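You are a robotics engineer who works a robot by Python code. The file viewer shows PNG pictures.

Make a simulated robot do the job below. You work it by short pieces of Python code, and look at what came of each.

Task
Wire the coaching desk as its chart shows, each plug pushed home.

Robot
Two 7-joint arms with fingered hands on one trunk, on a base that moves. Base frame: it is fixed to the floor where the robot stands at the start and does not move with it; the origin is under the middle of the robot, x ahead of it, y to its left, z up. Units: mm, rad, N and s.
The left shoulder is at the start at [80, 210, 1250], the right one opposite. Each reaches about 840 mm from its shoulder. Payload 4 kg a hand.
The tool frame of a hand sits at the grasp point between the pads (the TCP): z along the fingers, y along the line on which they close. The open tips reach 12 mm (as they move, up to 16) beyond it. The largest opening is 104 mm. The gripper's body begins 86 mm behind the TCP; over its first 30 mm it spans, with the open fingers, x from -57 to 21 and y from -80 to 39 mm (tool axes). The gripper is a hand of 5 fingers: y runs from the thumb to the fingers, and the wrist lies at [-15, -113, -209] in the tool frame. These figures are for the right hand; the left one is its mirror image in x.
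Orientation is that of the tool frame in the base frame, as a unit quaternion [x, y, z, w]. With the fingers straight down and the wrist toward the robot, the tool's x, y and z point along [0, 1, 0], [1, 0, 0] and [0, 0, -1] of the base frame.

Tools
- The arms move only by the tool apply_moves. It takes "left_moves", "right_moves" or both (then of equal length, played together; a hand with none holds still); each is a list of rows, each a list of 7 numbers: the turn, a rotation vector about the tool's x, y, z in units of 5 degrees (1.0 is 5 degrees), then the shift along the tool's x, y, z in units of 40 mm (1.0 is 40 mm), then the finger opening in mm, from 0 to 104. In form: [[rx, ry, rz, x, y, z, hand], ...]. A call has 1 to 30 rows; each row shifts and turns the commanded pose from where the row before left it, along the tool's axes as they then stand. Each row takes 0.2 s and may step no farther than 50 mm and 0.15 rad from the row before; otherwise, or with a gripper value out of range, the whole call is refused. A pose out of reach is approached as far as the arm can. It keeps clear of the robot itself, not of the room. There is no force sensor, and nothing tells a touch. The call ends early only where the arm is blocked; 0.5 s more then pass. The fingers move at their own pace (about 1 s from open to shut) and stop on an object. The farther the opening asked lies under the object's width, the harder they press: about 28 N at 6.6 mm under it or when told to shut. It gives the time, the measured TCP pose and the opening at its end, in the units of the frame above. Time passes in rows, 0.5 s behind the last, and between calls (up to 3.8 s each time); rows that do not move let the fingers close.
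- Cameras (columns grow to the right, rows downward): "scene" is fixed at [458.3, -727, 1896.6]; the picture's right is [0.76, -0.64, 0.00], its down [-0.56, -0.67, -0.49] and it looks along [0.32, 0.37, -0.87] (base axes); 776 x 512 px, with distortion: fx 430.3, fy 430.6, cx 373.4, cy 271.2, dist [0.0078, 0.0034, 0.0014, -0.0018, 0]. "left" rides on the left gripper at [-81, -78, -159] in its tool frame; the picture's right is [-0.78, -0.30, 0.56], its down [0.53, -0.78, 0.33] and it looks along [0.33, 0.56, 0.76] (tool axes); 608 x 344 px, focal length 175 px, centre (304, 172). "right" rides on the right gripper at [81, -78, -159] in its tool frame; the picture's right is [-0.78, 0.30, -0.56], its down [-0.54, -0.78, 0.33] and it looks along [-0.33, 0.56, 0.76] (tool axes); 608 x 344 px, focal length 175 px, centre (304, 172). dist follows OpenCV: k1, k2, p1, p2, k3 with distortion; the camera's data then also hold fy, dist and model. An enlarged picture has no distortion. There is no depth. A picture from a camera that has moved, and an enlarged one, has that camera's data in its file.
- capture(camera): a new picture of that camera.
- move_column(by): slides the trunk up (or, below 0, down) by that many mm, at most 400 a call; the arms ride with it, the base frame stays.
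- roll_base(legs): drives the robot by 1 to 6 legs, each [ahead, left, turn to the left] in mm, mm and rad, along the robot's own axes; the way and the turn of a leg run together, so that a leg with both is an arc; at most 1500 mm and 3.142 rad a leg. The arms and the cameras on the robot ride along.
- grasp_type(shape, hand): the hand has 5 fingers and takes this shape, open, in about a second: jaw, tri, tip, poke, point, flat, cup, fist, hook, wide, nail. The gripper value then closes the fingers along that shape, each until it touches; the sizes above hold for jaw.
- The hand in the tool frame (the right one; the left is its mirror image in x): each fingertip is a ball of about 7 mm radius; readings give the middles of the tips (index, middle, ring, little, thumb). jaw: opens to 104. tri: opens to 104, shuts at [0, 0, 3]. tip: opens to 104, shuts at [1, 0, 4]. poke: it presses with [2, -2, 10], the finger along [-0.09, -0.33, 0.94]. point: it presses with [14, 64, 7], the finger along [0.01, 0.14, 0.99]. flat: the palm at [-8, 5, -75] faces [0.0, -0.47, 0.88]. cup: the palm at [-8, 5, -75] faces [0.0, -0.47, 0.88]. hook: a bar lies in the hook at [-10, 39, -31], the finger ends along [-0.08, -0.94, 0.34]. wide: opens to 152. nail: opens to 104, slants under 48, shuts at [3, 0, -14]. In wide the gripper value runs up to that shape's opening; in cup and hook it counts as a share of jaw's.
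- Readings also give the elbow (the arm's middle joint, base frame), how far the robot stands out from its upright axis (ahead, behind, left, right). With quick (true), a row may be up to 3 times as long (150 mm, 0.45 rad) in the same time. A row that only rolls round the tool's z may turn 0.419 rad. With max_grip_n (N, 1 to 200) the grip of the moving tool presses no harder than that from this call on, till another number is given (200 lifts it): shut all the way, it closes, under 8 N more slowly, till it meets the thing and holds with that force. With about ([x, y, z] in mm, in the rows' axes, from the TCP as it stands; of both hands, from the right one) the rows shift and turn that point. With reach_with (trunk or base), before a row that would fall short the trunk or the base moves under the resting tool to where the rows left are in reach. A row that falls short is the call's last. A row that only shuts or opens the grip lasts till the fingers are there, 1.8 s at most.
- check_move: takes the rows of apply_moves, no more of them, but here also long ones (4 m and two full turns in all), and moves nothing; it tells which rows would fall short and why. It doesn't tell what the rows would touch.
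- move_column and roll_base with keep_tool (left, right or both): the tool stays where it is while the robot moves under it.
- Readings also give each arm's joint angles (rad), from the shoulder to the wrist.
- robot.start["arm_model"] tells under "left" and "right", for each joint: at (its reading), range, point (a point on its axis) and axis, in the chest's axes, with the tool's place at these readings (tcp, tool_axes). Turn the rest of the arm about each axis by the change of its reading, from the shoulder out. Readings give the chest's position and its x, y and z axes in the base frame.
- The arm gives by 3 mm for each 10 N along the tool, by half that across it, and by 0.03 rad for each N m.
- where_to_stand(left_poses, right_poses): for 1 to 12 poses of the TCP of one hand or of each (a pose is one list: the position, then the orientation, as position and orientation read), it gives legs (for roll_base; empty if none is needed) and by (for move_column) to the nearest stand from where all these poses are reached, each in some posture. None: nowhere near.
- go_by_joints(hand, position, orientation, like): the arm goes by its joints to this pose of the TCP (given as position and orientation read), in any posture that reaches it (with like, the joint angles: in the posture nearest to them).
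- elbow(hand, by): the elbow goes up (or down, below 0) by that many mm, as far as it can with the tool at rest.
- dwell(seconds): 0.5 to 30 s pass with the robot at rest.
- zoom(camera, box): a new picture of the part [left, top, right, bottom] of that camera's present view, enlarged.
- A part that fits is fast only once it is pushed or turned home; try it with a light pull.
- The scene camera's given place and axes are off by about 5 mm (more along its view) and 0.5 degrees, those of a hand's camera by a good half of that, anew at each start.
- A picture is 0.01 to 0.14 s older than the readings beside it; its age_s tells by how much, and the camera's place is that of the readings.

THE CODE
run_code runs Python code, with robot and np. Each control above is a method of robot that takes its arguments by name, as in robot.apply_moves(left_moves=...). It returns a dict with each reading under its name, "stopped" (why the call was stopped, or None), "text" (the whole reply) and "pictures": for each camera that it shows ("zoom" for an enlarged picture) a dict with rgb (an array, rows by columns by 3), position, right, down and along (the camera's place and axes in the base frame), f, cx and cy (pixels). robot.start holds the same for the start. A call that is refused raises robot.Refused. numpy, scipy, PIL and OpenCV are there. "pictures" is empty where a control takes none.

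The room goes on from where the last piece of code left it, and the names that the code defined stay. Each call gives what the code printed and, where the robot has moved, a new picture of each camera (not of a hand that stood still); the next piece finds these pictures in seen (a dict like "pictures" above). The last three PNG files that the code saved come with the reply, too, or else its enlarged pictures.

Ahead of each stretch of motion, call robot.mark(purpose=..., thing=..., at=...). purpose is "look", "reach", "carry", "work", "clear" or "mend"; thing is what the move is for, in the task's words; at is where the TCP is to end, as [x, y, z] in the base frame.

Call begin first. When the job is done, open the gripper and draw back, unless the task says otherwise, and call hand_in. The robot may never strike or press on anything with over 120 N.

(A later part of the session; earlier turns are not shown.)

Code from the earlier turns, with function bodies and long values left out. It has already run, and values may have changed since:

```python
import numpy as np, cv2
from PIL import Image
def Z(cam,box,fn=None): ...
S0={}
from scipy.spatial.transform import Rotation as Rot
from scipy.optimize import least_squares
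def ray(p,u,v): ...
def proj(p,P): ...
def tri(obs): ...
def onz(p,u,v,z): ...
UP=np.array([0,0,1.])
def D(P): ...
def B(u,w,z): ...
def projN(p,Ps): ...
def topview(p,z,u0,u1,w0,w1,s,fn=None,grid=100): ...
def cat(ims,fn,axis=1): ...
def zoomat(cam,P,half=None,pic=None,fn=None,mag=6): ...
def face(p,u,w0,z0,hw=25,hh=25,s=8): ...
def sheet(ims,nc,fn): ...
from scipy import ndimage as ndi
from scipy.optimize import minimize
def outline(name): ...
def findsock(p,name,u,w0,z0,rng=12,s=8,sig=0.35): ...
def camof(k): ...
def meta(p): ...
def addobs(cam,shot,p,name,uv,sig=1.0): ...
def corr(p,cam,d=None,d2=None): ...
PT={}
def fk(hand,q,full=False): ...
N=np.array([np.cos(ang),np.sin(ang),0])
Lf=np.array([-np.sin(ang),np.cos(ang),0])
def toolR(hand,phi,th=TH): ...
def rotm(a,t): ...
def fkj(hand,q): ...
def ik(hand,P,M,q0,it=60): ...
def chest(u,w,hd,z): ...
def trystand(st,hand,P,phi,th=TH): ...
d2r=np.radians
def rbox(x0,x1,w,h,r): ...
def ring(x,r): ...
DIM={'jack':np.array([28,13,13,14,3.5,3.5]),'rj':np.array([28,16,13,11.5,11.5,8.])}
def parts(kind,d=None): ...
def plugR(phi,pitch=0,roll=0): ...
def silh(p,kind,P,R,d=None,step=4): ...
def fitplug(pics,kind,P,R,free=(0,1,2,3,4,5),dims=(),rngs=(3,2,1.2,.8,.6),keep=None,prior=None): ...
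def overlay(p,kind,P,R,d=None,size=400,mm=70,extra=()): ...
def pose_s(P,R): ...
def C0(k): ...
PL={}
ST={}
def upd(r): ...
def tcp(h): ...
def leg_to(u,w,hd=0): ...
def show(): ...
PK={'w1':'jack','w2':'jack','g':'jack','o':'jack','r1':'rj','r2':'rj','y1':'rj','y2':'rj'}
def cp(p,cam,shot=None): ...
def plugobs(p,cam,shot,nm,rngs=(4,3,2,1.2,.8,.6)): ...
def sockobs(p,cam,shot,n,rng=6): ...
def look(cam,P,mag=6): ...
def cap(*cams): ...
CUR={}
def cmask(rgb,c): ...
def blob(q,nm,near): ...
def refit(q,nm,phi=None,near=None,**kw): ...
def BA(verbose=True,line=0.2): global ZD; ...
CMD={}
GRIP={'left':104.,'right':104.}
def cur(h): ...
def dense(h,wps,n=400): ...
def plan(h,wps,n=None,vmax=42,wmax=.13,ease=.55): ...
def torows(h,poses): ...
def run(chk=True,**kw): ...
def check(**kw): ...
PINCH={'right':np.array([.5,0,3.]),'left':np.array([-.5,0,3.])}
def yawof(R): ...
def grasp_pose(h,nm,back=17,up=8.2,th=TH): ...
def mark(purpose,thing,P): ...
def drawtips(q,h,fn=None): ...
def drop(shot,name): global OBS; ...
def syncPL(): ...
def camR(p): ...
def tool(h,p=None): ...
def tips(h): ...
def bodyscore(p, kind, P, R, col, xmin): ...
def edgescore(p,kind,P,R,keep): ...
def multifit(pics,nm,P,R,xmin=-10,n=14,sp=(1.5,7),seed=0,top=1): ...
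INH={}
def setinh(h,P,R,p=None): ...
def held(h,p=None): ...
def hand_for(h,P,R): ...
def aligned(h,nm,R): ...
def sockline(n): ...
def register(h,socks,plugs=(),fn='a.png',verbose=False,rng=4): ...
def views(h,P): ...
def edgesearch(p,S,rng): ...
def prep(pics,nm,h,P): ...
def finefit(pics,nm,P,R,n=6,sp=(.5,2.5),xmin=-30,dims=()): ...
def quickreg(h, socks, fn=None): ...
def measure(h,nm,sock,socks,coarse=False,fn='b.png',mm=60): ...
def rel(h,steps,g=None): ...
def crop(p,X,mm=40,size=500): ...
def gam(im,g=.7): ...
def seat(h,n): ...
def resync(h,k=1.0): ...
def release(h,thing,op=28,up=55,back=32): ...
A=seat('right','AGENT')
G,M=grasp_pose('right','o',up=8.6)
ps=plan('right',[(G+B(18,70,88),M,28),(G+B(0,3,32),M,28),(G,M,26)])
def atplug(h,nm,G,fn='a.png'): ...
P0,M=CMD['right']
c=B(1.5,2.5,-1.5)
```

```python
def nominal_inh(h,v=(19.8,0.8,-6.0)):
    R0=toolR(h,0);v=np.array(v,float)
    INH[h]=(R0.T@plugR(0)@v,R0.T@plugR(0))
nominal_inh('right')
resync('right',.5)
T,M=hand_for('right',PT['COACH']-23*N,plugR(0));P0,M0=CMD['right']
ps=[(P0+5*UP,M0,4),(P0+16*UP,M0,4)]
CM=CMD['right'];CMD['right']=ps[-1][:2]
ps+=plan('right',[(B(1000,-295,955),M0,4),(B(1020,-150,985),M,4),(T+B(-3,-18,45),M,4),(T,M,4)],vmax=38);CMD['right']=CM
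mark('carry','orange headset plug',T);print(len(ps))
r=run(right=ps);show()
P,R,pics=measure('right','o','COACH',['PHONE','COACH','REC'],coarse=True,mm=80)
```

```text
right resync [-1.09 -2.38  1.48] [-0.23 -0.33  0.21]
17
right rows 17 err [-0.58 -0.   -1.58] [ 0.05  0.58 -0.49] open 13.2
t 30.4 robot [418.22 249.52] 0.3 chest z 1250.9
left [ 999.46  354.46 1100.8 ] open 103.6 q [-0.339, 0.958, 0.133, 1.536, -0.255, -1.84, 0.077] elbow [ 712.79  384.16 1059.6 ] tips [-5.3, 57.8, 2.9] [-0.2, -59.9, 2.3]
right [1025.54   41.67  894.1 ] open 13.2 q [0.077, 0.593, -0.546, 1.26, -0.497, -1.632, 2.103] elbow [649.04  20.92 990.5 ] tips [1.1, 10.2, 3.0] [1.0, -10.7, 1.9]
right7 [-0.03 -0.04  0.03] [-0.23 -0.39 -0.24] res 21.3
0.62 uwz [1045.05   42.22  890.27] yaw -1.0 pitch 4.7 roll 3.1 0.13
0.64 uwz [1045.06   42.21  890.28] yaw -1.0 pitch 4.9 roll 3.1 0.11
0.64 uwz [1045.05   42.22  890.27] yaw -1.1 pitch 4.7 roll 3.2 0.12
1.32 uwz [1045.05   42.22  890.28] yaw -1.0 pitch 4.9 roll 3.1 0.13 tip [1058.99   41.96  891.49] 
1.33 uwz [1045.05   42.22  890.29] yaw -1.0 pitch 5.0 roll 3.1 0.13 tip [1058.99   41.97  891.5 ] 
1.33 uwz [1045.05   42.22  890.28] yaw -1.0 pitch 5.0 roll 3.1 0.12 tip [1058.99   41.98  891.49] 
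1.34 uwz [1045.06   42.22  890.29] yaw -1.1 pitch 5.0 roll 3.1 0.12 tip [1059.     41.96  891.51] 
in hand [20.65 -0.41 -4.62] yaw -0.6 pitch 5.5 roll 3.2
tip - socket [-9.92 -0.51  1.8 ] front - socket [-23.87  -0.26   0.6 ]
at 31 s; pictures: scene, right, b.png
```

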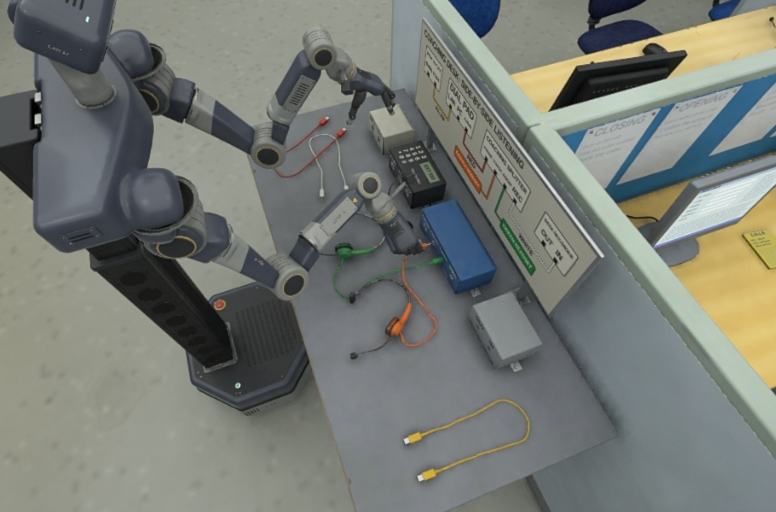

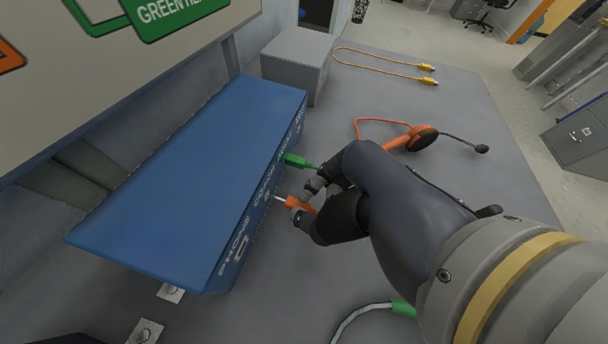

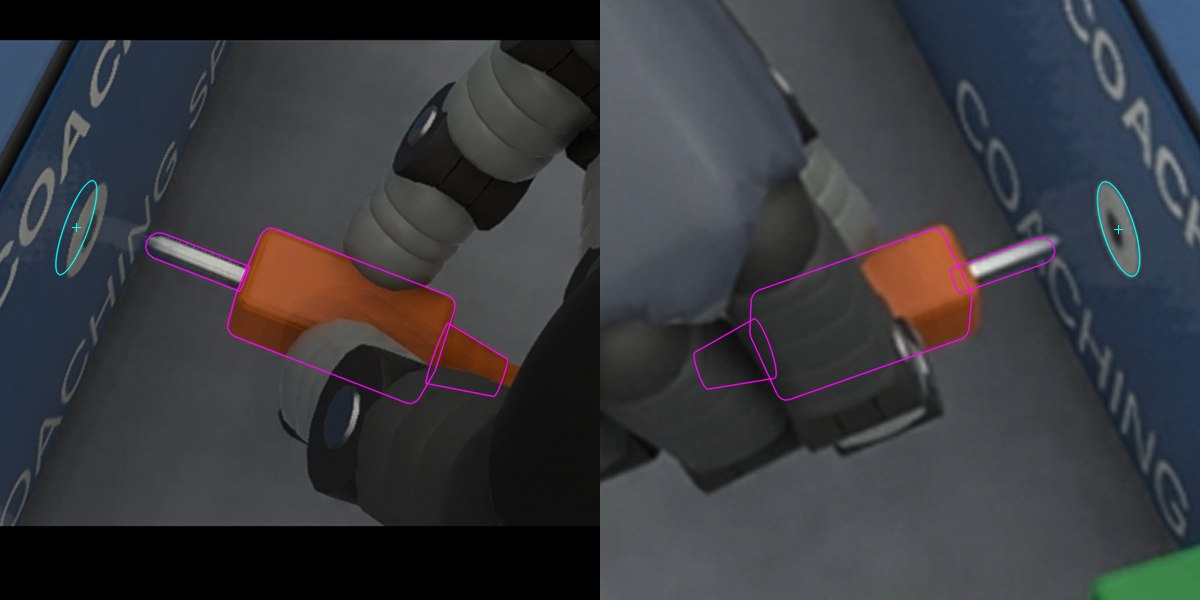

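```python
def sockobs(p,cam,shot,n,rng=3.5):
    q=cp(p,cam,shot);O,Nn=outline(n);X=PT[n]+O[:,:1]*Lf+O[:,1:]*UP
    Tn=np.stack([-Nn[:,1],Nn[:,0]],1);uv=projN(q,X);t=projN(q,X+.1*(Tn[:,:1]*Lf+Tn[:,1:]*UP))-uv;o=projN(q,X+.1*(Nn[:,:1]*Lf+Nn[:,1:]*UP))-uv
    wgt=np.linalg.norm(t,axis=1);nn=np.stack([t[:,1],-t[:,0]],1)/wgt[:,None];nn*=np.sign((nn*o).sum(1))[:,None]
    sc=q['f']/((PT[n]-q['position'])@q['along'])
    im=p['rgb'].astype(float);im=im[...,0]*.6+im[...,1]*.4
    sg=-1 if n in('DATA','VOICE','OUT','IN') else 1
    def mk(sig):
        gx=ndi.gaussian_filter(im,sig,order=(0,1));gy=ndi.gaussian_filter(im,sig,order=(1,0))
        def S(c):
            z=uv+c;g=-sg*(ndi.map_coordinates(gx,[z[:,1],z[:,0]],order=1)*nn[:,0]+ndi.map_coordinates(gy,[z[:,1],z[:,0]],order=1)*nn[:,1])
            return np.sum(wgt*np.sign(g)*np.sqrt(np.abs(g)))/wgt.sum()
        return S
    S=mk(1.2);rr=np.arange(-rng*sc,rng*sc+.1,1.)
    b=max((S(np.array([a,c])),a,c) for a in rr for c in rr);S=mk(.8)
    o=minimize(lambda c:-S(c),b[1:],method='Nelder-Mead',options=dict(xatol=.02,initial_simplex=np.array(b[1:])+np.array([[0,0],[.6,0],[0,.6]])))
    c=projN(q,PT[n])+o.x;addobs(cam,shot,p,n,c,max(.5,.12*sc))
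    k=250/(36*sc);A=np.array([[k,0,125-k*c[0]],[0,k,125-k*c[1]]]);v=gam(cv2.warpAffine(p['rgb'],A,(250,250),flags=cv2.INTER_CUBIC))
    for z in((uv+o.x)*k+A[:,2])[::2]: cv2.circle(v,tuple(np.round(z).astype(int)),1,(255,0,255),-1)
    cv2.putText(v,'%s %.1f %.1f s%.1f'%(n,*(o.x/sc),-o.fun),(3,240),0,.5,(255,255,0),1)
    return v
cap('right','scene');quickreg('right',['PHONE','COACH','REC'],'a.png')
P,R,pics=measure('right','o','COACH',[],coarse=True,mm=80)
topview(cp(look('scene',B(850,-150,855),2.2),'scene'),853,660,1080,-420,120,2,'c.png',grid=50);
```

```text
right8 [ 0.02 -0.08  0.06] [-1.51 -0.49  0.16] res 0.4
0.29 uwz [1046.13   42.57  889.38] yaw -0.1 pitch 3.1 roll 1.2 0.11
0.29 uwz [1046.13   42.58  889.37] yaw -0.1 pitch 3.1 roll 1.2 0.12
0.29 uwz [1046.13   42.57  889.37] yaw -0.1 pitch 3.0 roll 1.2 0.11
1.06 uwz [1046.12   42.63  889.26] yaw 0.5 pitch 2.5 roll 1.1 0.12 tip [1060.1    42.75  889.88] 
1.07 uwz [1046.12   42.62  889.26] yaw 0.5 pitch 2.6 roll 1.2 0.12 tip [1060.11   42.74  889.89] 
1.07 uwz [1046.13   42.63  889.26] yaw 0.5 pitch 2.5 roll 1.1 0.12 tip [1060.11   42.75  889.88] 
1.07 uwz [1046.12   42.63  889.26] yaw 0.5 pitch 2.6 roll 1.1 0.12 tip [1060.11   42.75  889.9 ] 
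in hand [21.69  0.27 -5.96] yaw 0.9 pitch 3.1 roll 1.0
tip - socket [-8.82  0.28  0.19] front - socket [-22.8    0.15  -0.42]
at 33 s; pictures: a.png, b.png, c.png
```

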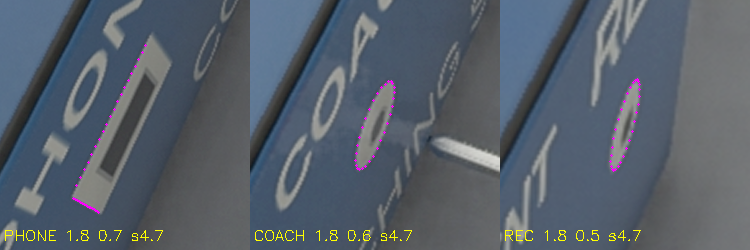

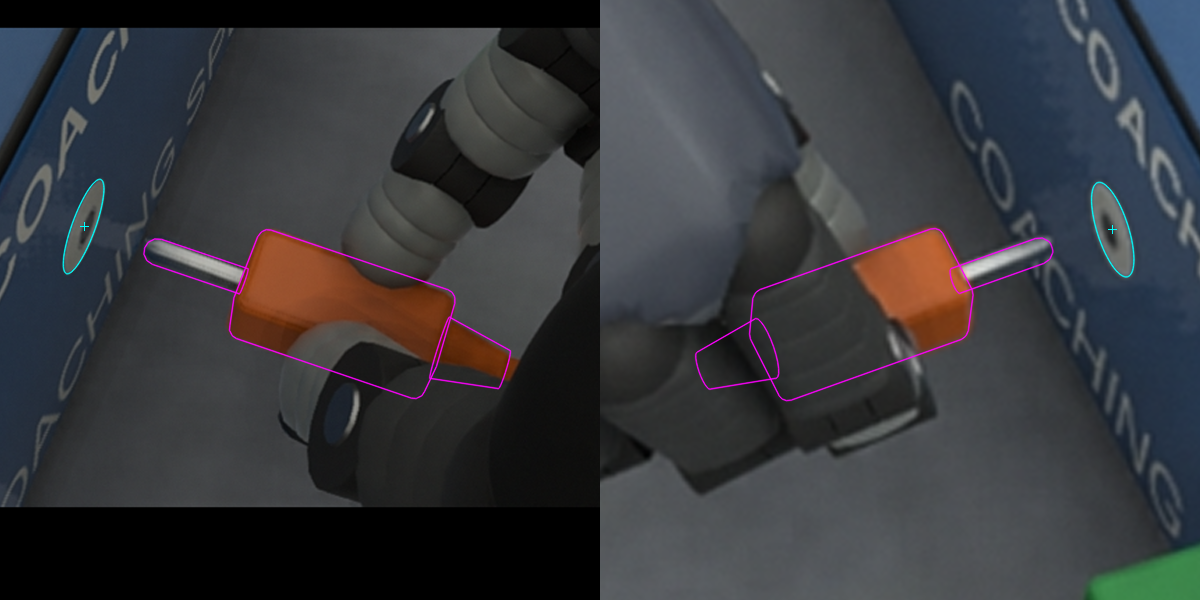

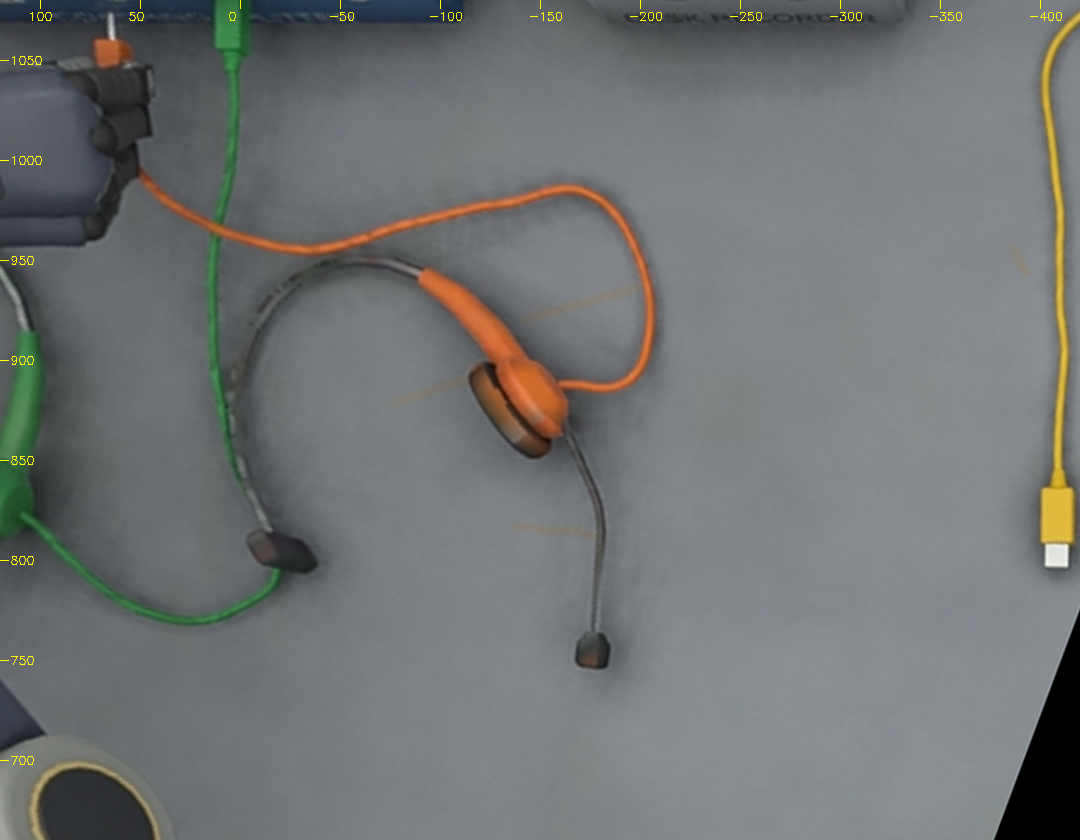

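```python
def start_in(h,nm,sock,P,R,depth=5,dz=0,dw=0,g=None):
    # move the hand rigidly so that the measured plug comes square onto the socket's axis
    nl=DIM[PK[nm]][3];P0,M0=CMD[h];Rt=aligned(h,nm,R);dR=Rt@R.T;S=PT[sock]+B(0,dw,dz)
    gap=(S-P)@N-nl;g=GRIP[h] if g is None else g
    def at(s,f=1.):
        d=Rot.from_rotvec(Rot.from_matrix(dR).as_rotvec()*f).as_matrix()
        F=S+(s-nl)*N;F=F+(1-f)*((P-S)-((P-S)@N)*N)
        return F+d@(P0-P),d@M0,g
    ps=[at(-gap+(gap-2)*.45,.6),at(-gap+(gap-2)*.85),at(-1.5)]+[at(s) for s in np.linspace(1,depth,3)]
    return ps
ps=start_in('right','o','COACH',P,R,depth=5.5)
mark('work','orange headset plug',ps[-1][0]+9*N)
r=run(right=ps)
P,R,pics=measure('right','o','COACH',['PHONE','REC'],mm=70)
```

```text
right rows 6 err [-0.33 -1.3  -1.08] [ 0.4   0.6  -0.29] open 12.5
right9 [-0.08  0.04 -0.  ] [0.41 0.47 0.54] res 0.7
3.43 uwz [1062.52   42.02  889.45] yaw 1.8 pitch 1.6 roll 0.8 0.1 tip [1076.5    42.46  889.83] 
3.45 uwz [1062.62   42.01  889.44] yaw 1.7 pitch 1.4 roll 0.8 0.1 tip [1076.61   42.43  889.79] 
3.45 uwz [1062.62   42.    889.44] yaw 1.6 pitch 1.3 roll 1.1 0.08 tip [1076.62   42.39  889.76] 
4.58 uwz [1064.49   41.88  889.22] yaw 0.5 pitch -0.4 roll 1.6 0.07 tip [1078.49   42.    889.12] 
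in hand [21.31  0.92 -7.07] yaw 2.7 pitch 4.5 roll 0.3
tip - socket [ 7.59 -0.01  0.15] front - socket [-6.4  -0.46 -0.24]
at 35 s; pictures: scene, right, b.png
```

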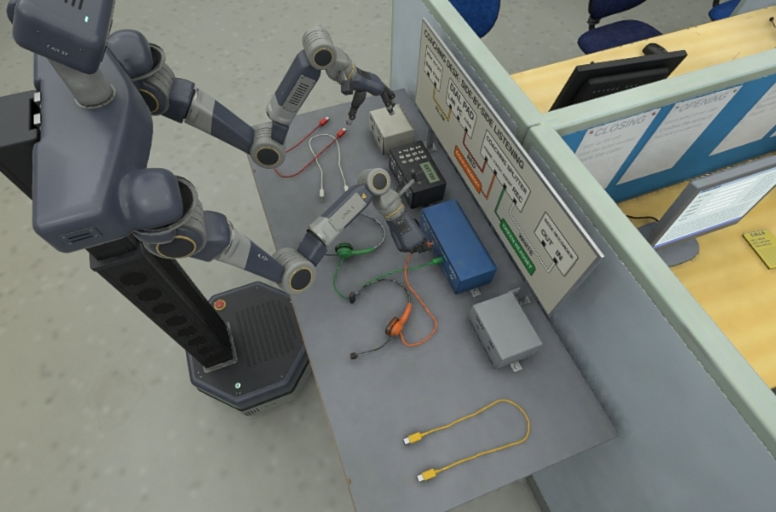

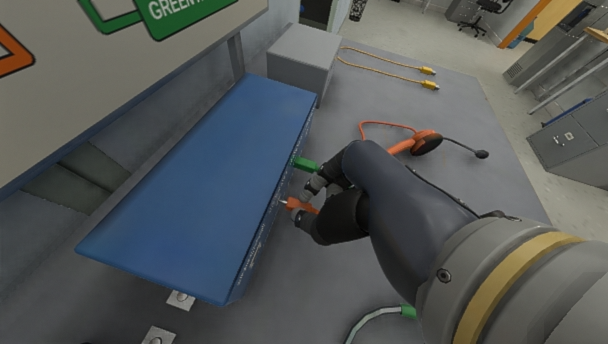

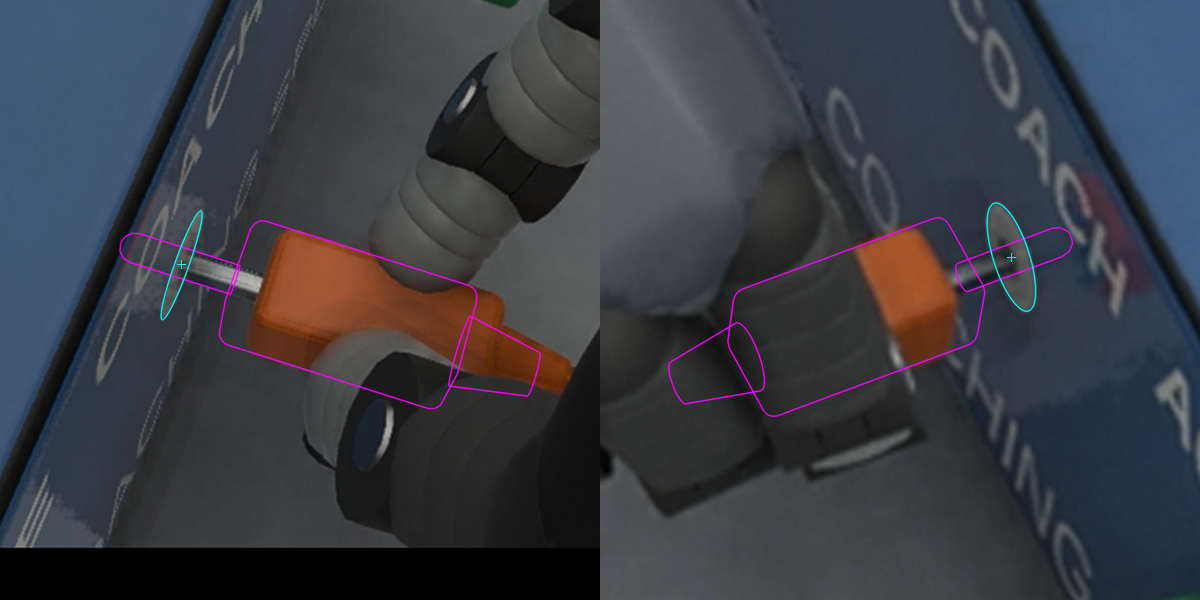

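```python
r=run(right=rel('right',[(3,.4,0),(7,.6,0),(11,.6,0),(14.5,.6,0),(17,.6,0),(18.5,.6,0)]))
A=seat('right','COACH');sheet(A,2,'a.png');show()
```

```text
right rows 6 err [-7.06 -0.89  0.02] [ 0.34  0.93 -0.77] open 11.7
t 36.2 robot [418.   249.55] 0.2 chest z 1250.7
left [ 995.78  354.61 1100.9 ] open 103.6 q [-0.339, 0.96, 0.133, 1.529, -0.253, -1.834, 0.077] elbow [ 712.79  384.16 1059.6 ] tips [-5.3, 57.8, 2.9] [-0.2, -59.9, 2.3]
right [1052.15   41.4   897.  ] open 11.7 q [0.045, 0.728, -0.539, 1.073, -0.417, -1.62, 2.108] elbow [ 682.56   25.63 1013.4 ] tips [1.0, 10.5, 2.3] [-0.4, -9.6, 2.7]
at 36 s; pictures: scene, right, a.png
```

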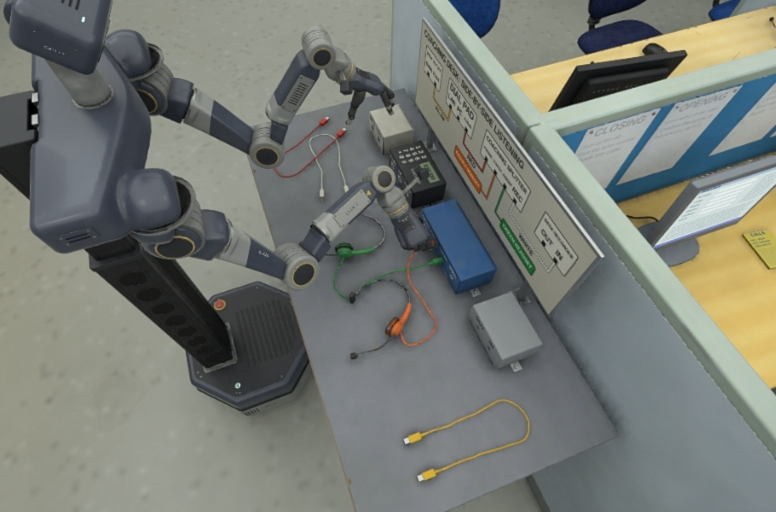

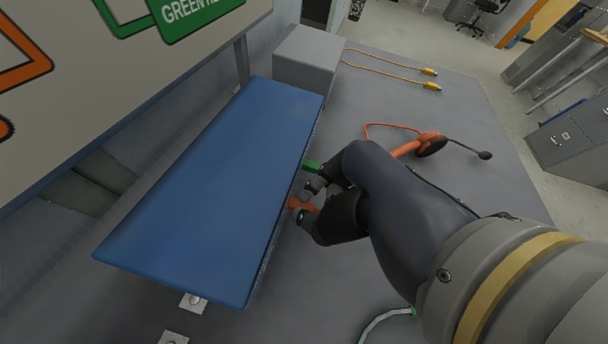

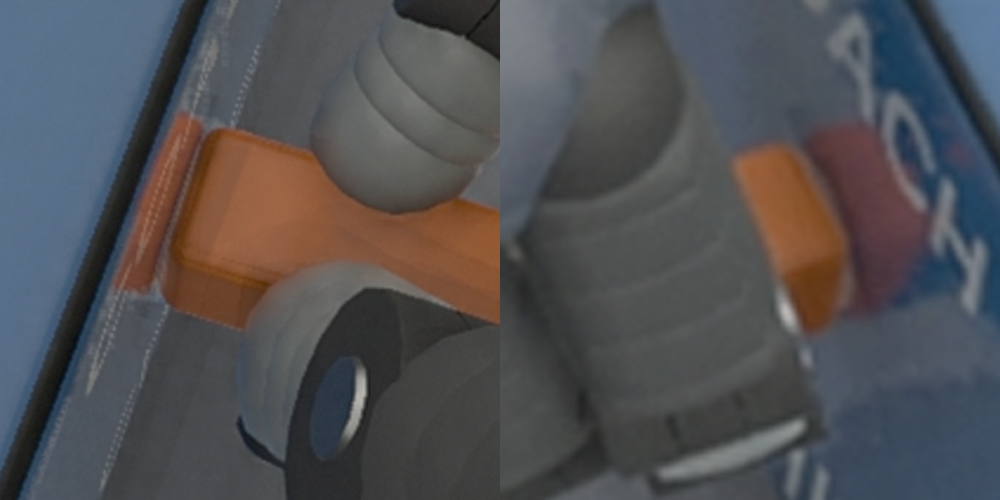

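```python
r=run(right=rel('right',[(-4,0,0),(-8,0,0),(-10.5,0,0)]))
A=seat('right','COACH');sheet(A,2,'a.png');show()
hs=cp(look('scene',B(890,-120,875),5),'scene');hr=cp(look('right',B(890,-130,875),4),'right')
Image.fromarray(hs['rgb']).save('b.png');Image.fromarray(hr['rgb']).save('c.png')
```

```text
right rows 3 err [ 0.54 -0.25  0.42] [ 0.35  0.26 -0.3 ] open 11.7
t 37.0 robot [418.44 249.5 ] 0.3 chest z 1249.8
left [1000.61  353.93 1099.6 ] open 103.6 q [-0.339, 0.958, 0.133, 1.534, -0.253, -1.838, 0.077] elbow [ 716.88  384.05 1062.3 ] tips [-5.3, 57.8, 2.9] [-0.2, -59.9, 2.3]
right [1049.26   42.05  897.4 ] open 11.7 q [0.054, 0.7, -0.543, 1.121, -0.431, -1.625, 2.105] elbow [ 678.43   24.12 1009.1 ] tips [1.0, 10.5, 2.3] [1.5, -9.9, 2.1]
at 37 s; pictures: scene, a.png, b.png, c.png
```

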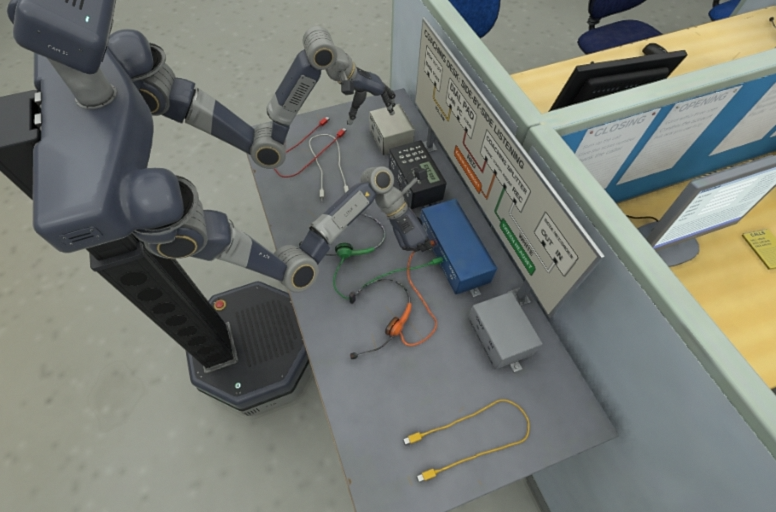

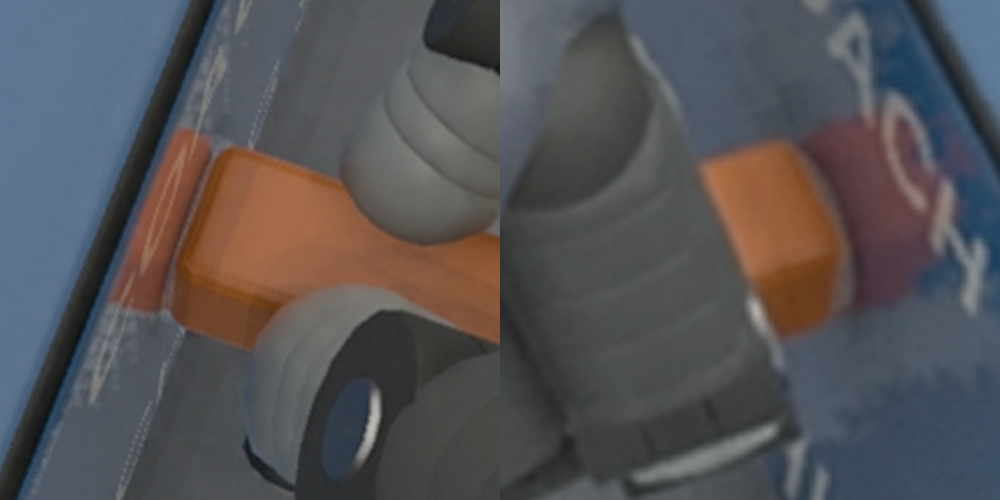

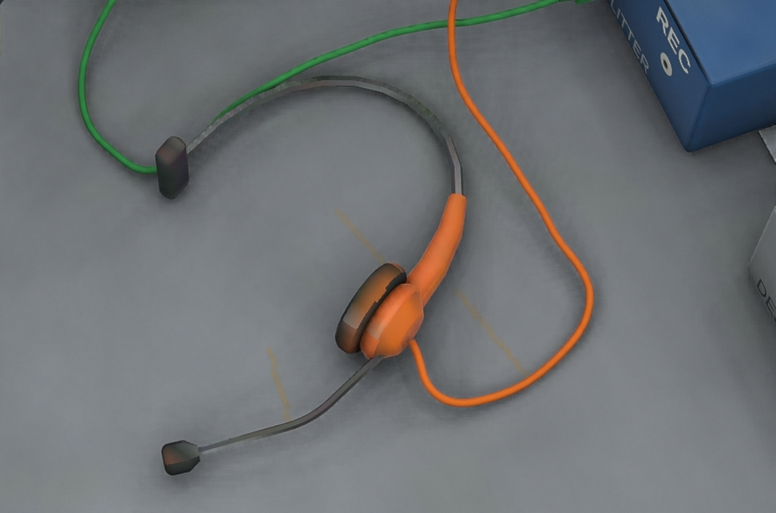

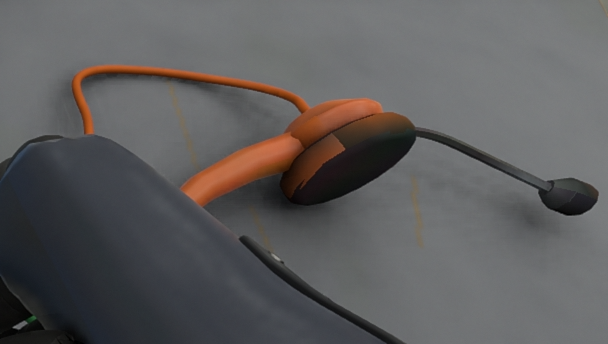

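```python
print('mic',tri([(hs,180,457),(hr,570,196)]),D(tri([(hs,180,457),(hr,570,196)])[0]))
print('root',tri([(hs,412,341),(hr,305,112)]),D(tri([(hs,412,341),(hr,305,112)])[0]))
print('arm/cup',tri([(hs,417,294),(hr,297,147)]),D(tri([(hs,417,294),(hr,297,147)])[0]))
r=release('right','orange headset plug',up=60,back=40)
resync('right',.8);A=seat('right','COACH');sheet(A,2,'a.png')
hr2=cp(look('right',B(900,-130,875),4),'right');Image.fromarray(hr2['rgb']).save('c.png')
h0=cp(S0['all'],'scene');c0=crop(h0,B(820,-190,875),300,600);c1=crop(cp(look('scene',B(850,-150,875),3),'scene'),B(820,-190,875),300,600);sheet([c0,c1],2,'b.png')
```

```text
mic (array([ 645.53, -428.71,  866.  ]), [0.6, 0.6]) [ 753.55 -180.75  866.  ]
root (array([ 773.13, -462.29,  875.06]), [1.1, 1.1]) [ 884.91 -168.44  875.06]
arm/cup (array([ 790.1 , -442.51,  875.74]), [2.2, 2.2]) [ 894.05 -144.03  875.74]
right rows 6 err [ 0.29  0.04 -1.08] [ 0.33  0.37 -0.3 ] open 30.4
right resync [ 1.09  0.51 -0.42] [ 0.3   0.35 -0.33]
at 39 s; pictures: scene, right, a.png, c.png, b.png
```

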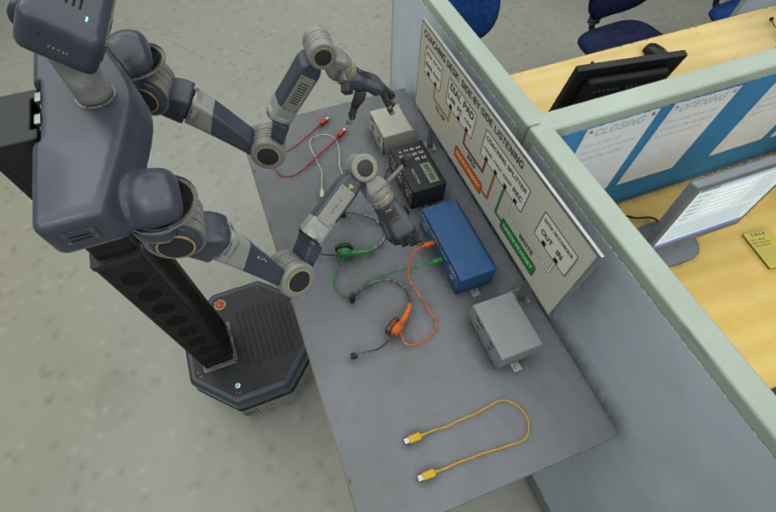

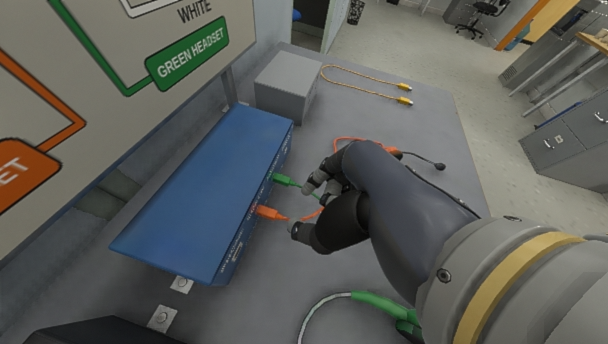

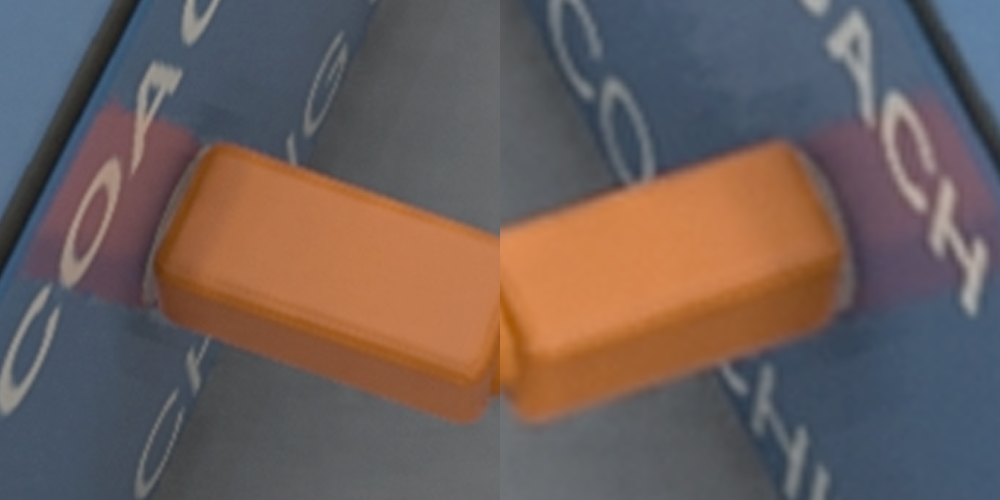

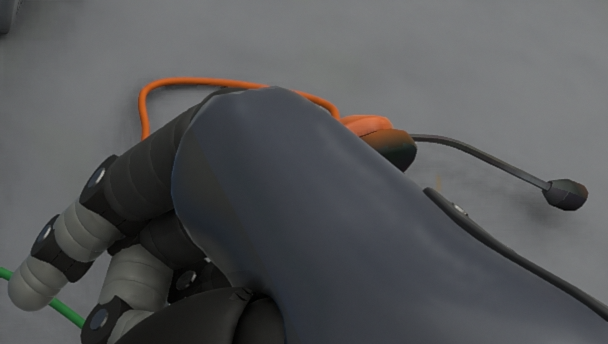

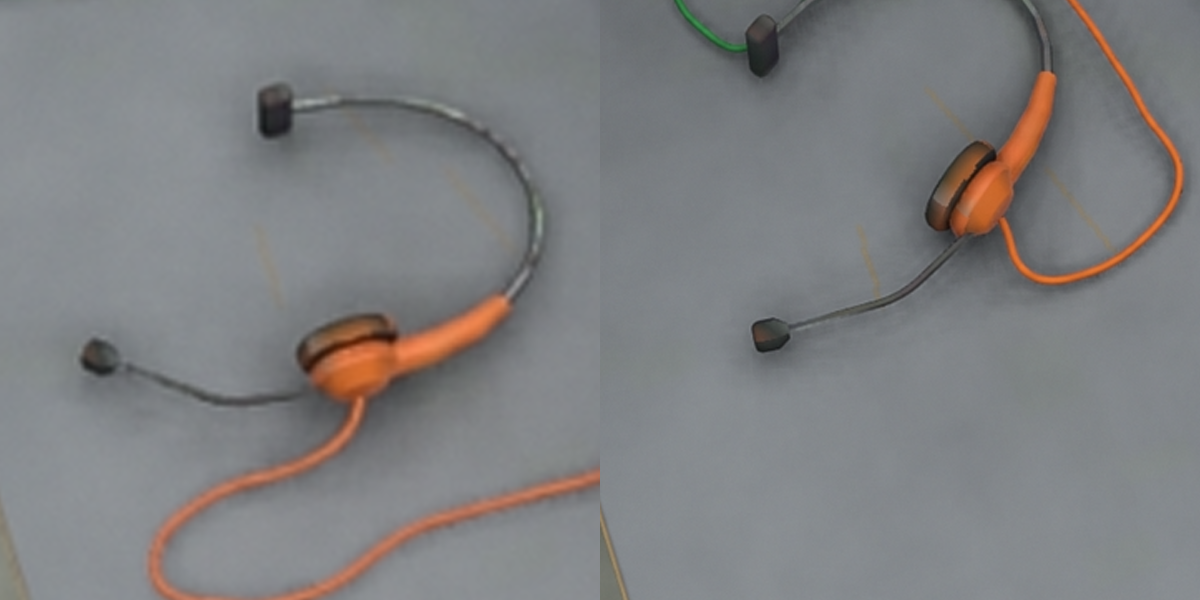

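```python
def uncrop(p,X,mm,size,xy):
    c=projN(p,X);sc=p['f']/((X-p['position'])@p['along']);k=size/(mm*sc);return (np.array(xy,float)-size/2)/k+c
h1=cp(look('scene',B(850,-150,875),3),'scene');X=B(820,-190,875);zs=[870,873,875,866,875]
HO0=np.array([D(onz(h0,*uncrop(h0,X,300,600,xy),z)) for xy,z in zip([(275,110),(507,300),(360,398),(99,356),(393,358)],zs)])
HO1=np.array([D(onz(h1,*uncrop(h1,X,300,600,xy),z)) for xy,z in zip([(162,45),(447,73),(403,219),(170,334),(407,171)],zs)])
print(HO0);print(HO1)
def rigid2(A,Bb):
    a=A[:,:2]-A[:,:2].mean(0);b=Bb[:,:2]-Bb[:,:2].mean(0);th=np.arctan2((a[:,0]*b[:,1]-a[:,1]*b[:,0]).sum(),(a*b).sum());return np.degrees(th),Bb[:,:2].mean(0)-A[:,:2].mean(0)
print(rigid2(HO0,HO1))
for n,xy in dict(a=(433,268),b=(446,240),c=(453,215)).items(): print(n,D(onz(hs,*xy,875)))
print(tri([(hs,436,262),(hr,243,167)]),D(tri([(hs,436,262),(hr,243,167)])[0]))
Image.fromarray(S0['all']['rgb']).save('a.png')
```

```text
[[ 845.5   -86.08  870.  ]
 [ 917.31 -225.69  873.  ]
 [ 829.66 -246.98  875.  ]
 [ 717.11 -179.14  866.  ]
 [ 852.31 -233.98  875.  ]]
[[ 802.18  -29.11  870.  ]
 [ 937.86  -99.29  873.  ]
 [ 884.51 -168.12  875.  ]
 [ 753.95 -180.82  866.  ]
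 [ 896.41 -144.41  875.  ]]
(np.float64(36.60018765805321), array([22.6 , 70.02]))
a [ 909.34 -134.38  875.  ]
b [ 921.74 -122.12  875.  ]
c [ 930.69 -110.18  875.  ]
(array([ 812.84, -434.84,  868.79]), [0.8, 0.8]) [ 912.77 -129.02  868.79]
at 39 s; pictures: a.png
```

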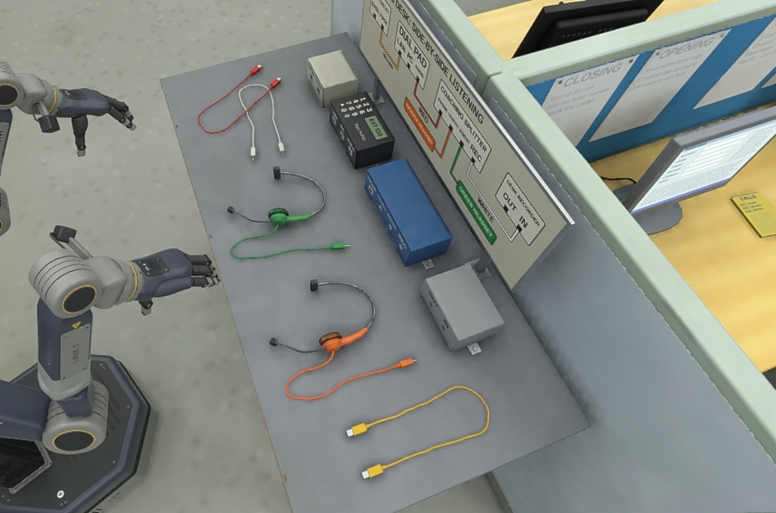

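```python
Mh=toolR('right',d2r(47),d2r(-15));Ch=B(920,-122,871.5);Gh=Ch-Mh@PINCH['right']
P0,M0=CMD['right']
ps=plan('right',[(Gh+B(3,8,55),Mh,36),(Gh,Mh,34)])
print(len(ps));check(right=ps)
mark('mend','orange headset',Gh)
r=run(right=ps);cap('right','scene');print('cam',D(tool('right')[0]-Gh));show()
drawtips(cp(look('right',Ch,4),'right'),'right','a.png');drawtips(cp(look('scene',Ch),'scene'),'right','b.png');
```

```text
13
every row is in reach
right fingertips at the last pose, as now bent (base frame): [[830.0, -451.0, 871.0], [823.0, -426.0, 922.0], [810.0, -430.0, 935.0], [801.0, -433.0, 944.0], [811.0, -412.0, 872.0]]
right rows 13 err [-1.38 -1.46 -1.53] [0.06 0.05 0.27] open 35.8
cam [ 0.7  -0.93 -0.57]
t 42.3 robot [418.22 249.52] 0.3 chest z 1249.3
left [ 998.13  354.3  1100.8 ] open 103.6 q [-0.339, 0.962, 0.133, 1.534, -0.255, -1.841, 0.077] elbow [ 717.99  387.12 1062.1 ] tips [-5.3, 57.8, 2.9] [-0.2, -59.9, 2.3]
right [ 918.82 -123.25  873.  ] open 35.8 q [0.705, 0.461, -0.73, 1.531, -0.304, -1.55, 0.644] elbow [580.34 -43.62 975.3 ] tips [0.1, 25.2, 3.9] [-0.4, -25.4, 3.2]
at 42 s; pictures: scene, right, a.png, b.png
```

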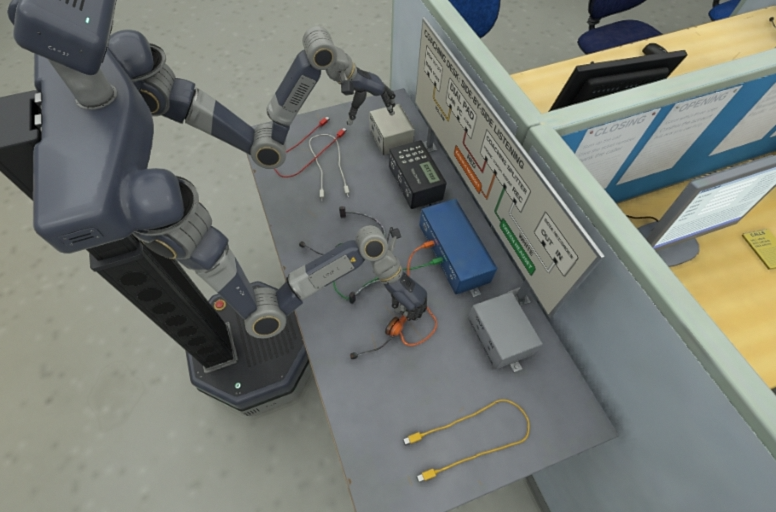

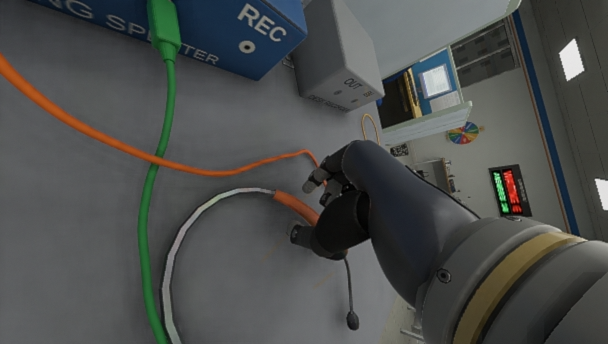

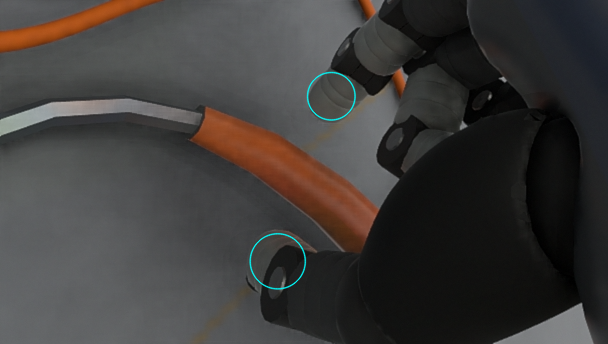

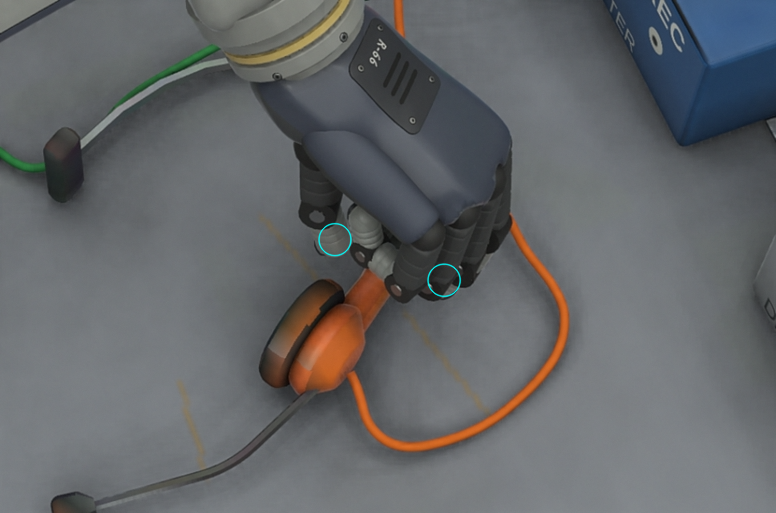

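```python
P0,M0=CMD['right']
r=run(right=[(P0,M0,24),(P0,M0,14),(P0,M0,7)]);print(ST['right_fingertips'])
dR=Rot.from_euler('z',d2r(-32)).as_matrix();root=B(*HO1[2]);root2=B(840,-235,875)
T=root2+dR@(P0-root)+.5*UP;print(D(T))
ps=plan('right',[(T,dR@M0,7)],n=10)
mark('mend','orange headset',T)
r=run(right=ps);cap('right','scene');show()
c1=crop(cp(look('scene',B(850,-150,875),2.5),'scene'),B(850,-130,875),450,700);c0=crop(h0,B(850,-130,875),450,700);sheet([c0,c1],2,'b.png')
```

```text
right rows 3 err [-0.82 -1.25 -0.03] [ 0.12 -0.04  0.27] open 9.9
[[1.6, 6.2, 1.7], [-9.0, -4.4, -50.7], [-24.4, -6.3, -57.7], [-35.9, -8.6, -63.1], [-0.1, -4.4, 0.1]]
[ 894.82 -214.62  875.03]
right rows 10 err [ 0.07 -0.97  0.97] [ 0.05 -0.04  0.13] open 9.1
t 47.0 robot [418.22 249.52] 0.3 chest z 1249.2
left [ 997.84  354.51 1100.8 ] open 103.6 q [-0.339, 0.962, 0.133, 1.534, -0.255, -1.841, 0.077] elbow [ 717.99  387.12 1062.1 ] tips [-5.3, 57.8, 2.9] [-0.2, -59.9, 2.3]
right [ 894.89 -215.59  876.  ] open 9.1 q [0.705, 0.621, -0.592, 1.279, -0.356, -1.714, 0.969] elbow [614.61 -66.86 994.3 ] tips [1.0, 11.0, 3.8] [0.3, -11.8, 2.7]
at 47 s; pictures: scene, right, b.png
```

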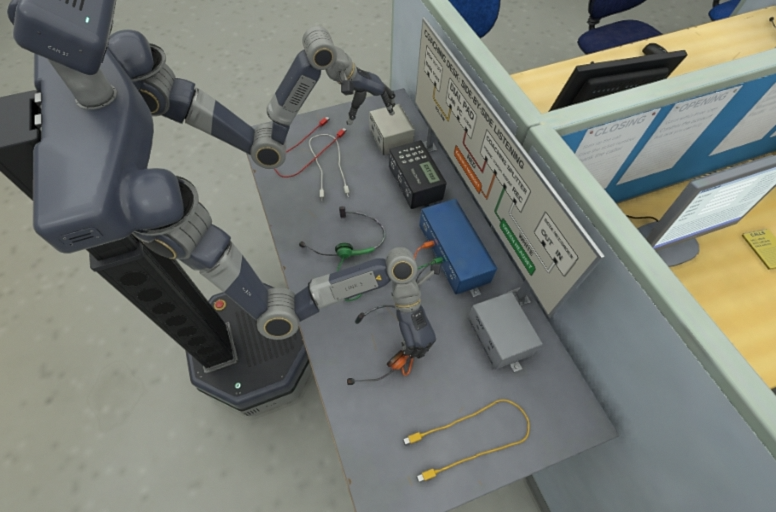

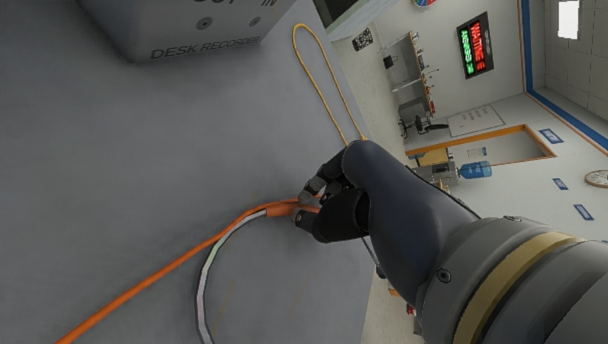

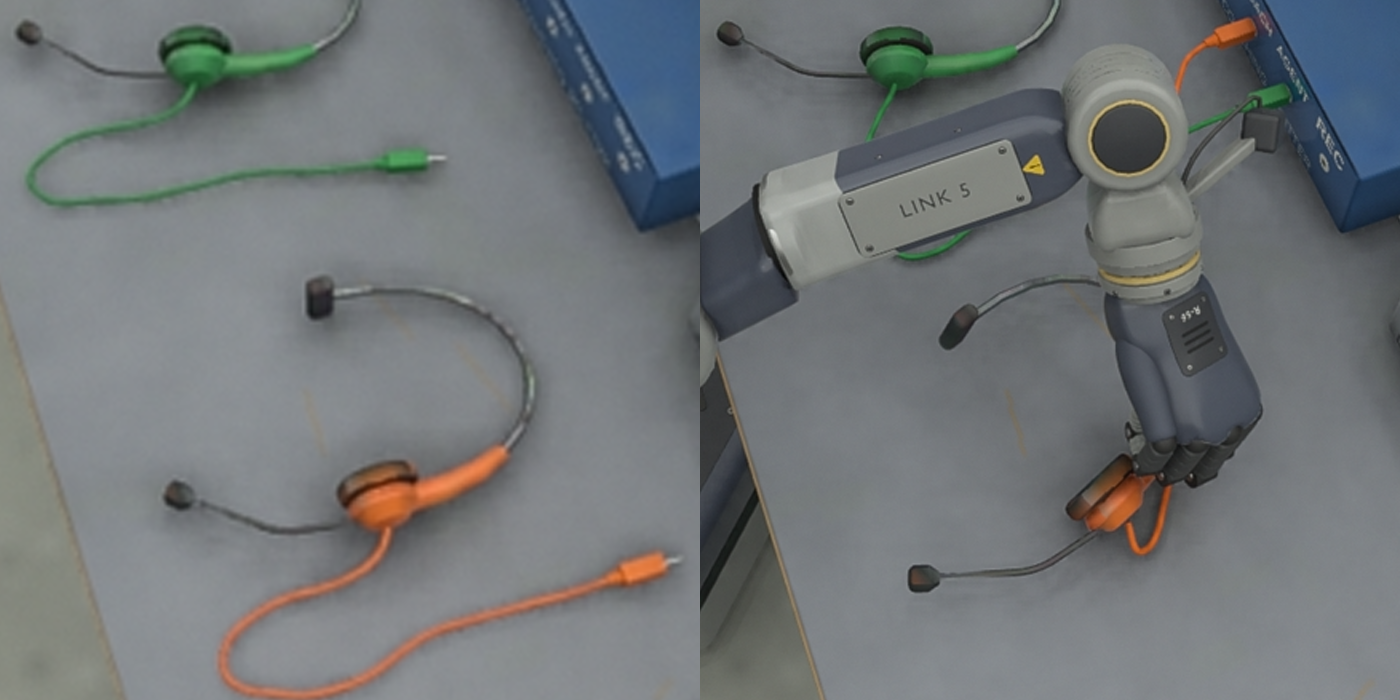

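```python
hs=cp(look('scene',B(850,-190,875),4.5),'scene');Image.fromarray(hs['rgb']).save('a.png')
hr=cp(Z('right',[150,130,430,344]),'right');Image.fromarray(hr['rgb']).save('b.png')
cap('left');Image.fromarray(CUR['left']['rgb']).save('c.png');print(projN(CUR['left'],B(850,-100,875)))
```

```text
[1036.17  152.31]
at 48 s; pictures: a.png, b.png, c.png
```

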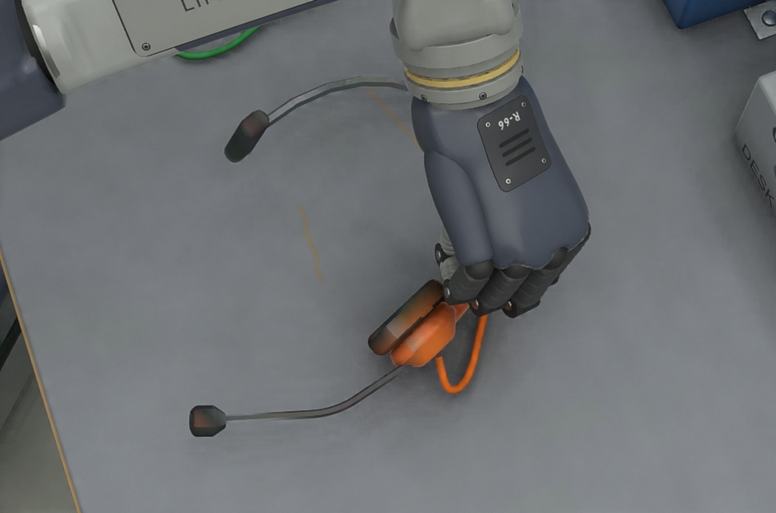

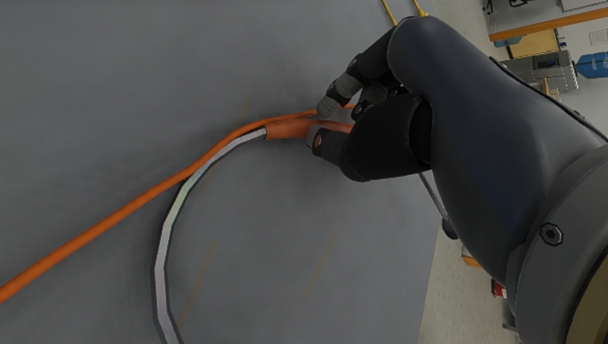

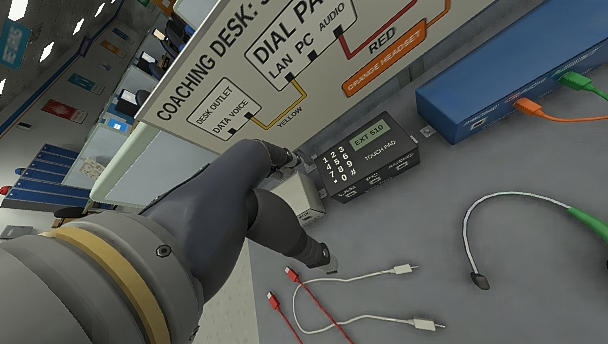

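```python
HM=np.array([B(*x) for x in HO0]);HC=HM[[0,1,2,4]].mean(0)
def hpose(obs,x0=None):
    def res(x):
        X=(HM-HC)@Rot.from_euler('ZYX',x[3:]).as_matrix().T+HC+x[:3]
        return np.concatenate([projN(p,X[i])-uv for p,i,uv in obs])
    o=least_squares(res,np.zeros(6) if x0 is None else x0,x_scale=[1,1,1,.01,.01,.01]);x=o.x
    X=(HM-HC)@Rot.from_euler('ZYX',x[3:]).as_matrix().T+HC+x[:3]
    print('shift',D(x[:3]),'ypr',np.degrees(x[3:]),'res',o.fun.round(0));print(np.array([D(v) for v in X]));return X
X=hpose([(hs,0,(247,136)),(hs,3,(207,421)),(hs,2,(438,358)),(hs,4,(455,315)),(hr,1,(267,131)),(hr,3,(452,226))])
print(ST['right_opening'],ST['right_fingertips'])
```

```text
shift [-1.37  3.17  2.28] ypr [29.34  3.84 18.2 ] res [-3. -1.  3. -0.  1.  1. -8. -2. -1. -7. -0. -1.]
[[ 795.98 -106.36  905.34]
 [ 919.76 -190.78  858.34]
 [ 855.   -252.61  869.39]
 [ 726.55 -248.8   898.28]
 [ 868.56 -230.3   869.05]]
9.1 [[1.0, 11.0, 3.8], [-8.5, -4.6, -46.8], [-24.3, -7.2, -56.2], [-36.1, -7.6, -61.8], [0.3, -11.8, 2.7]]
at 48 s; pictures: none, as the robot has not moved
```

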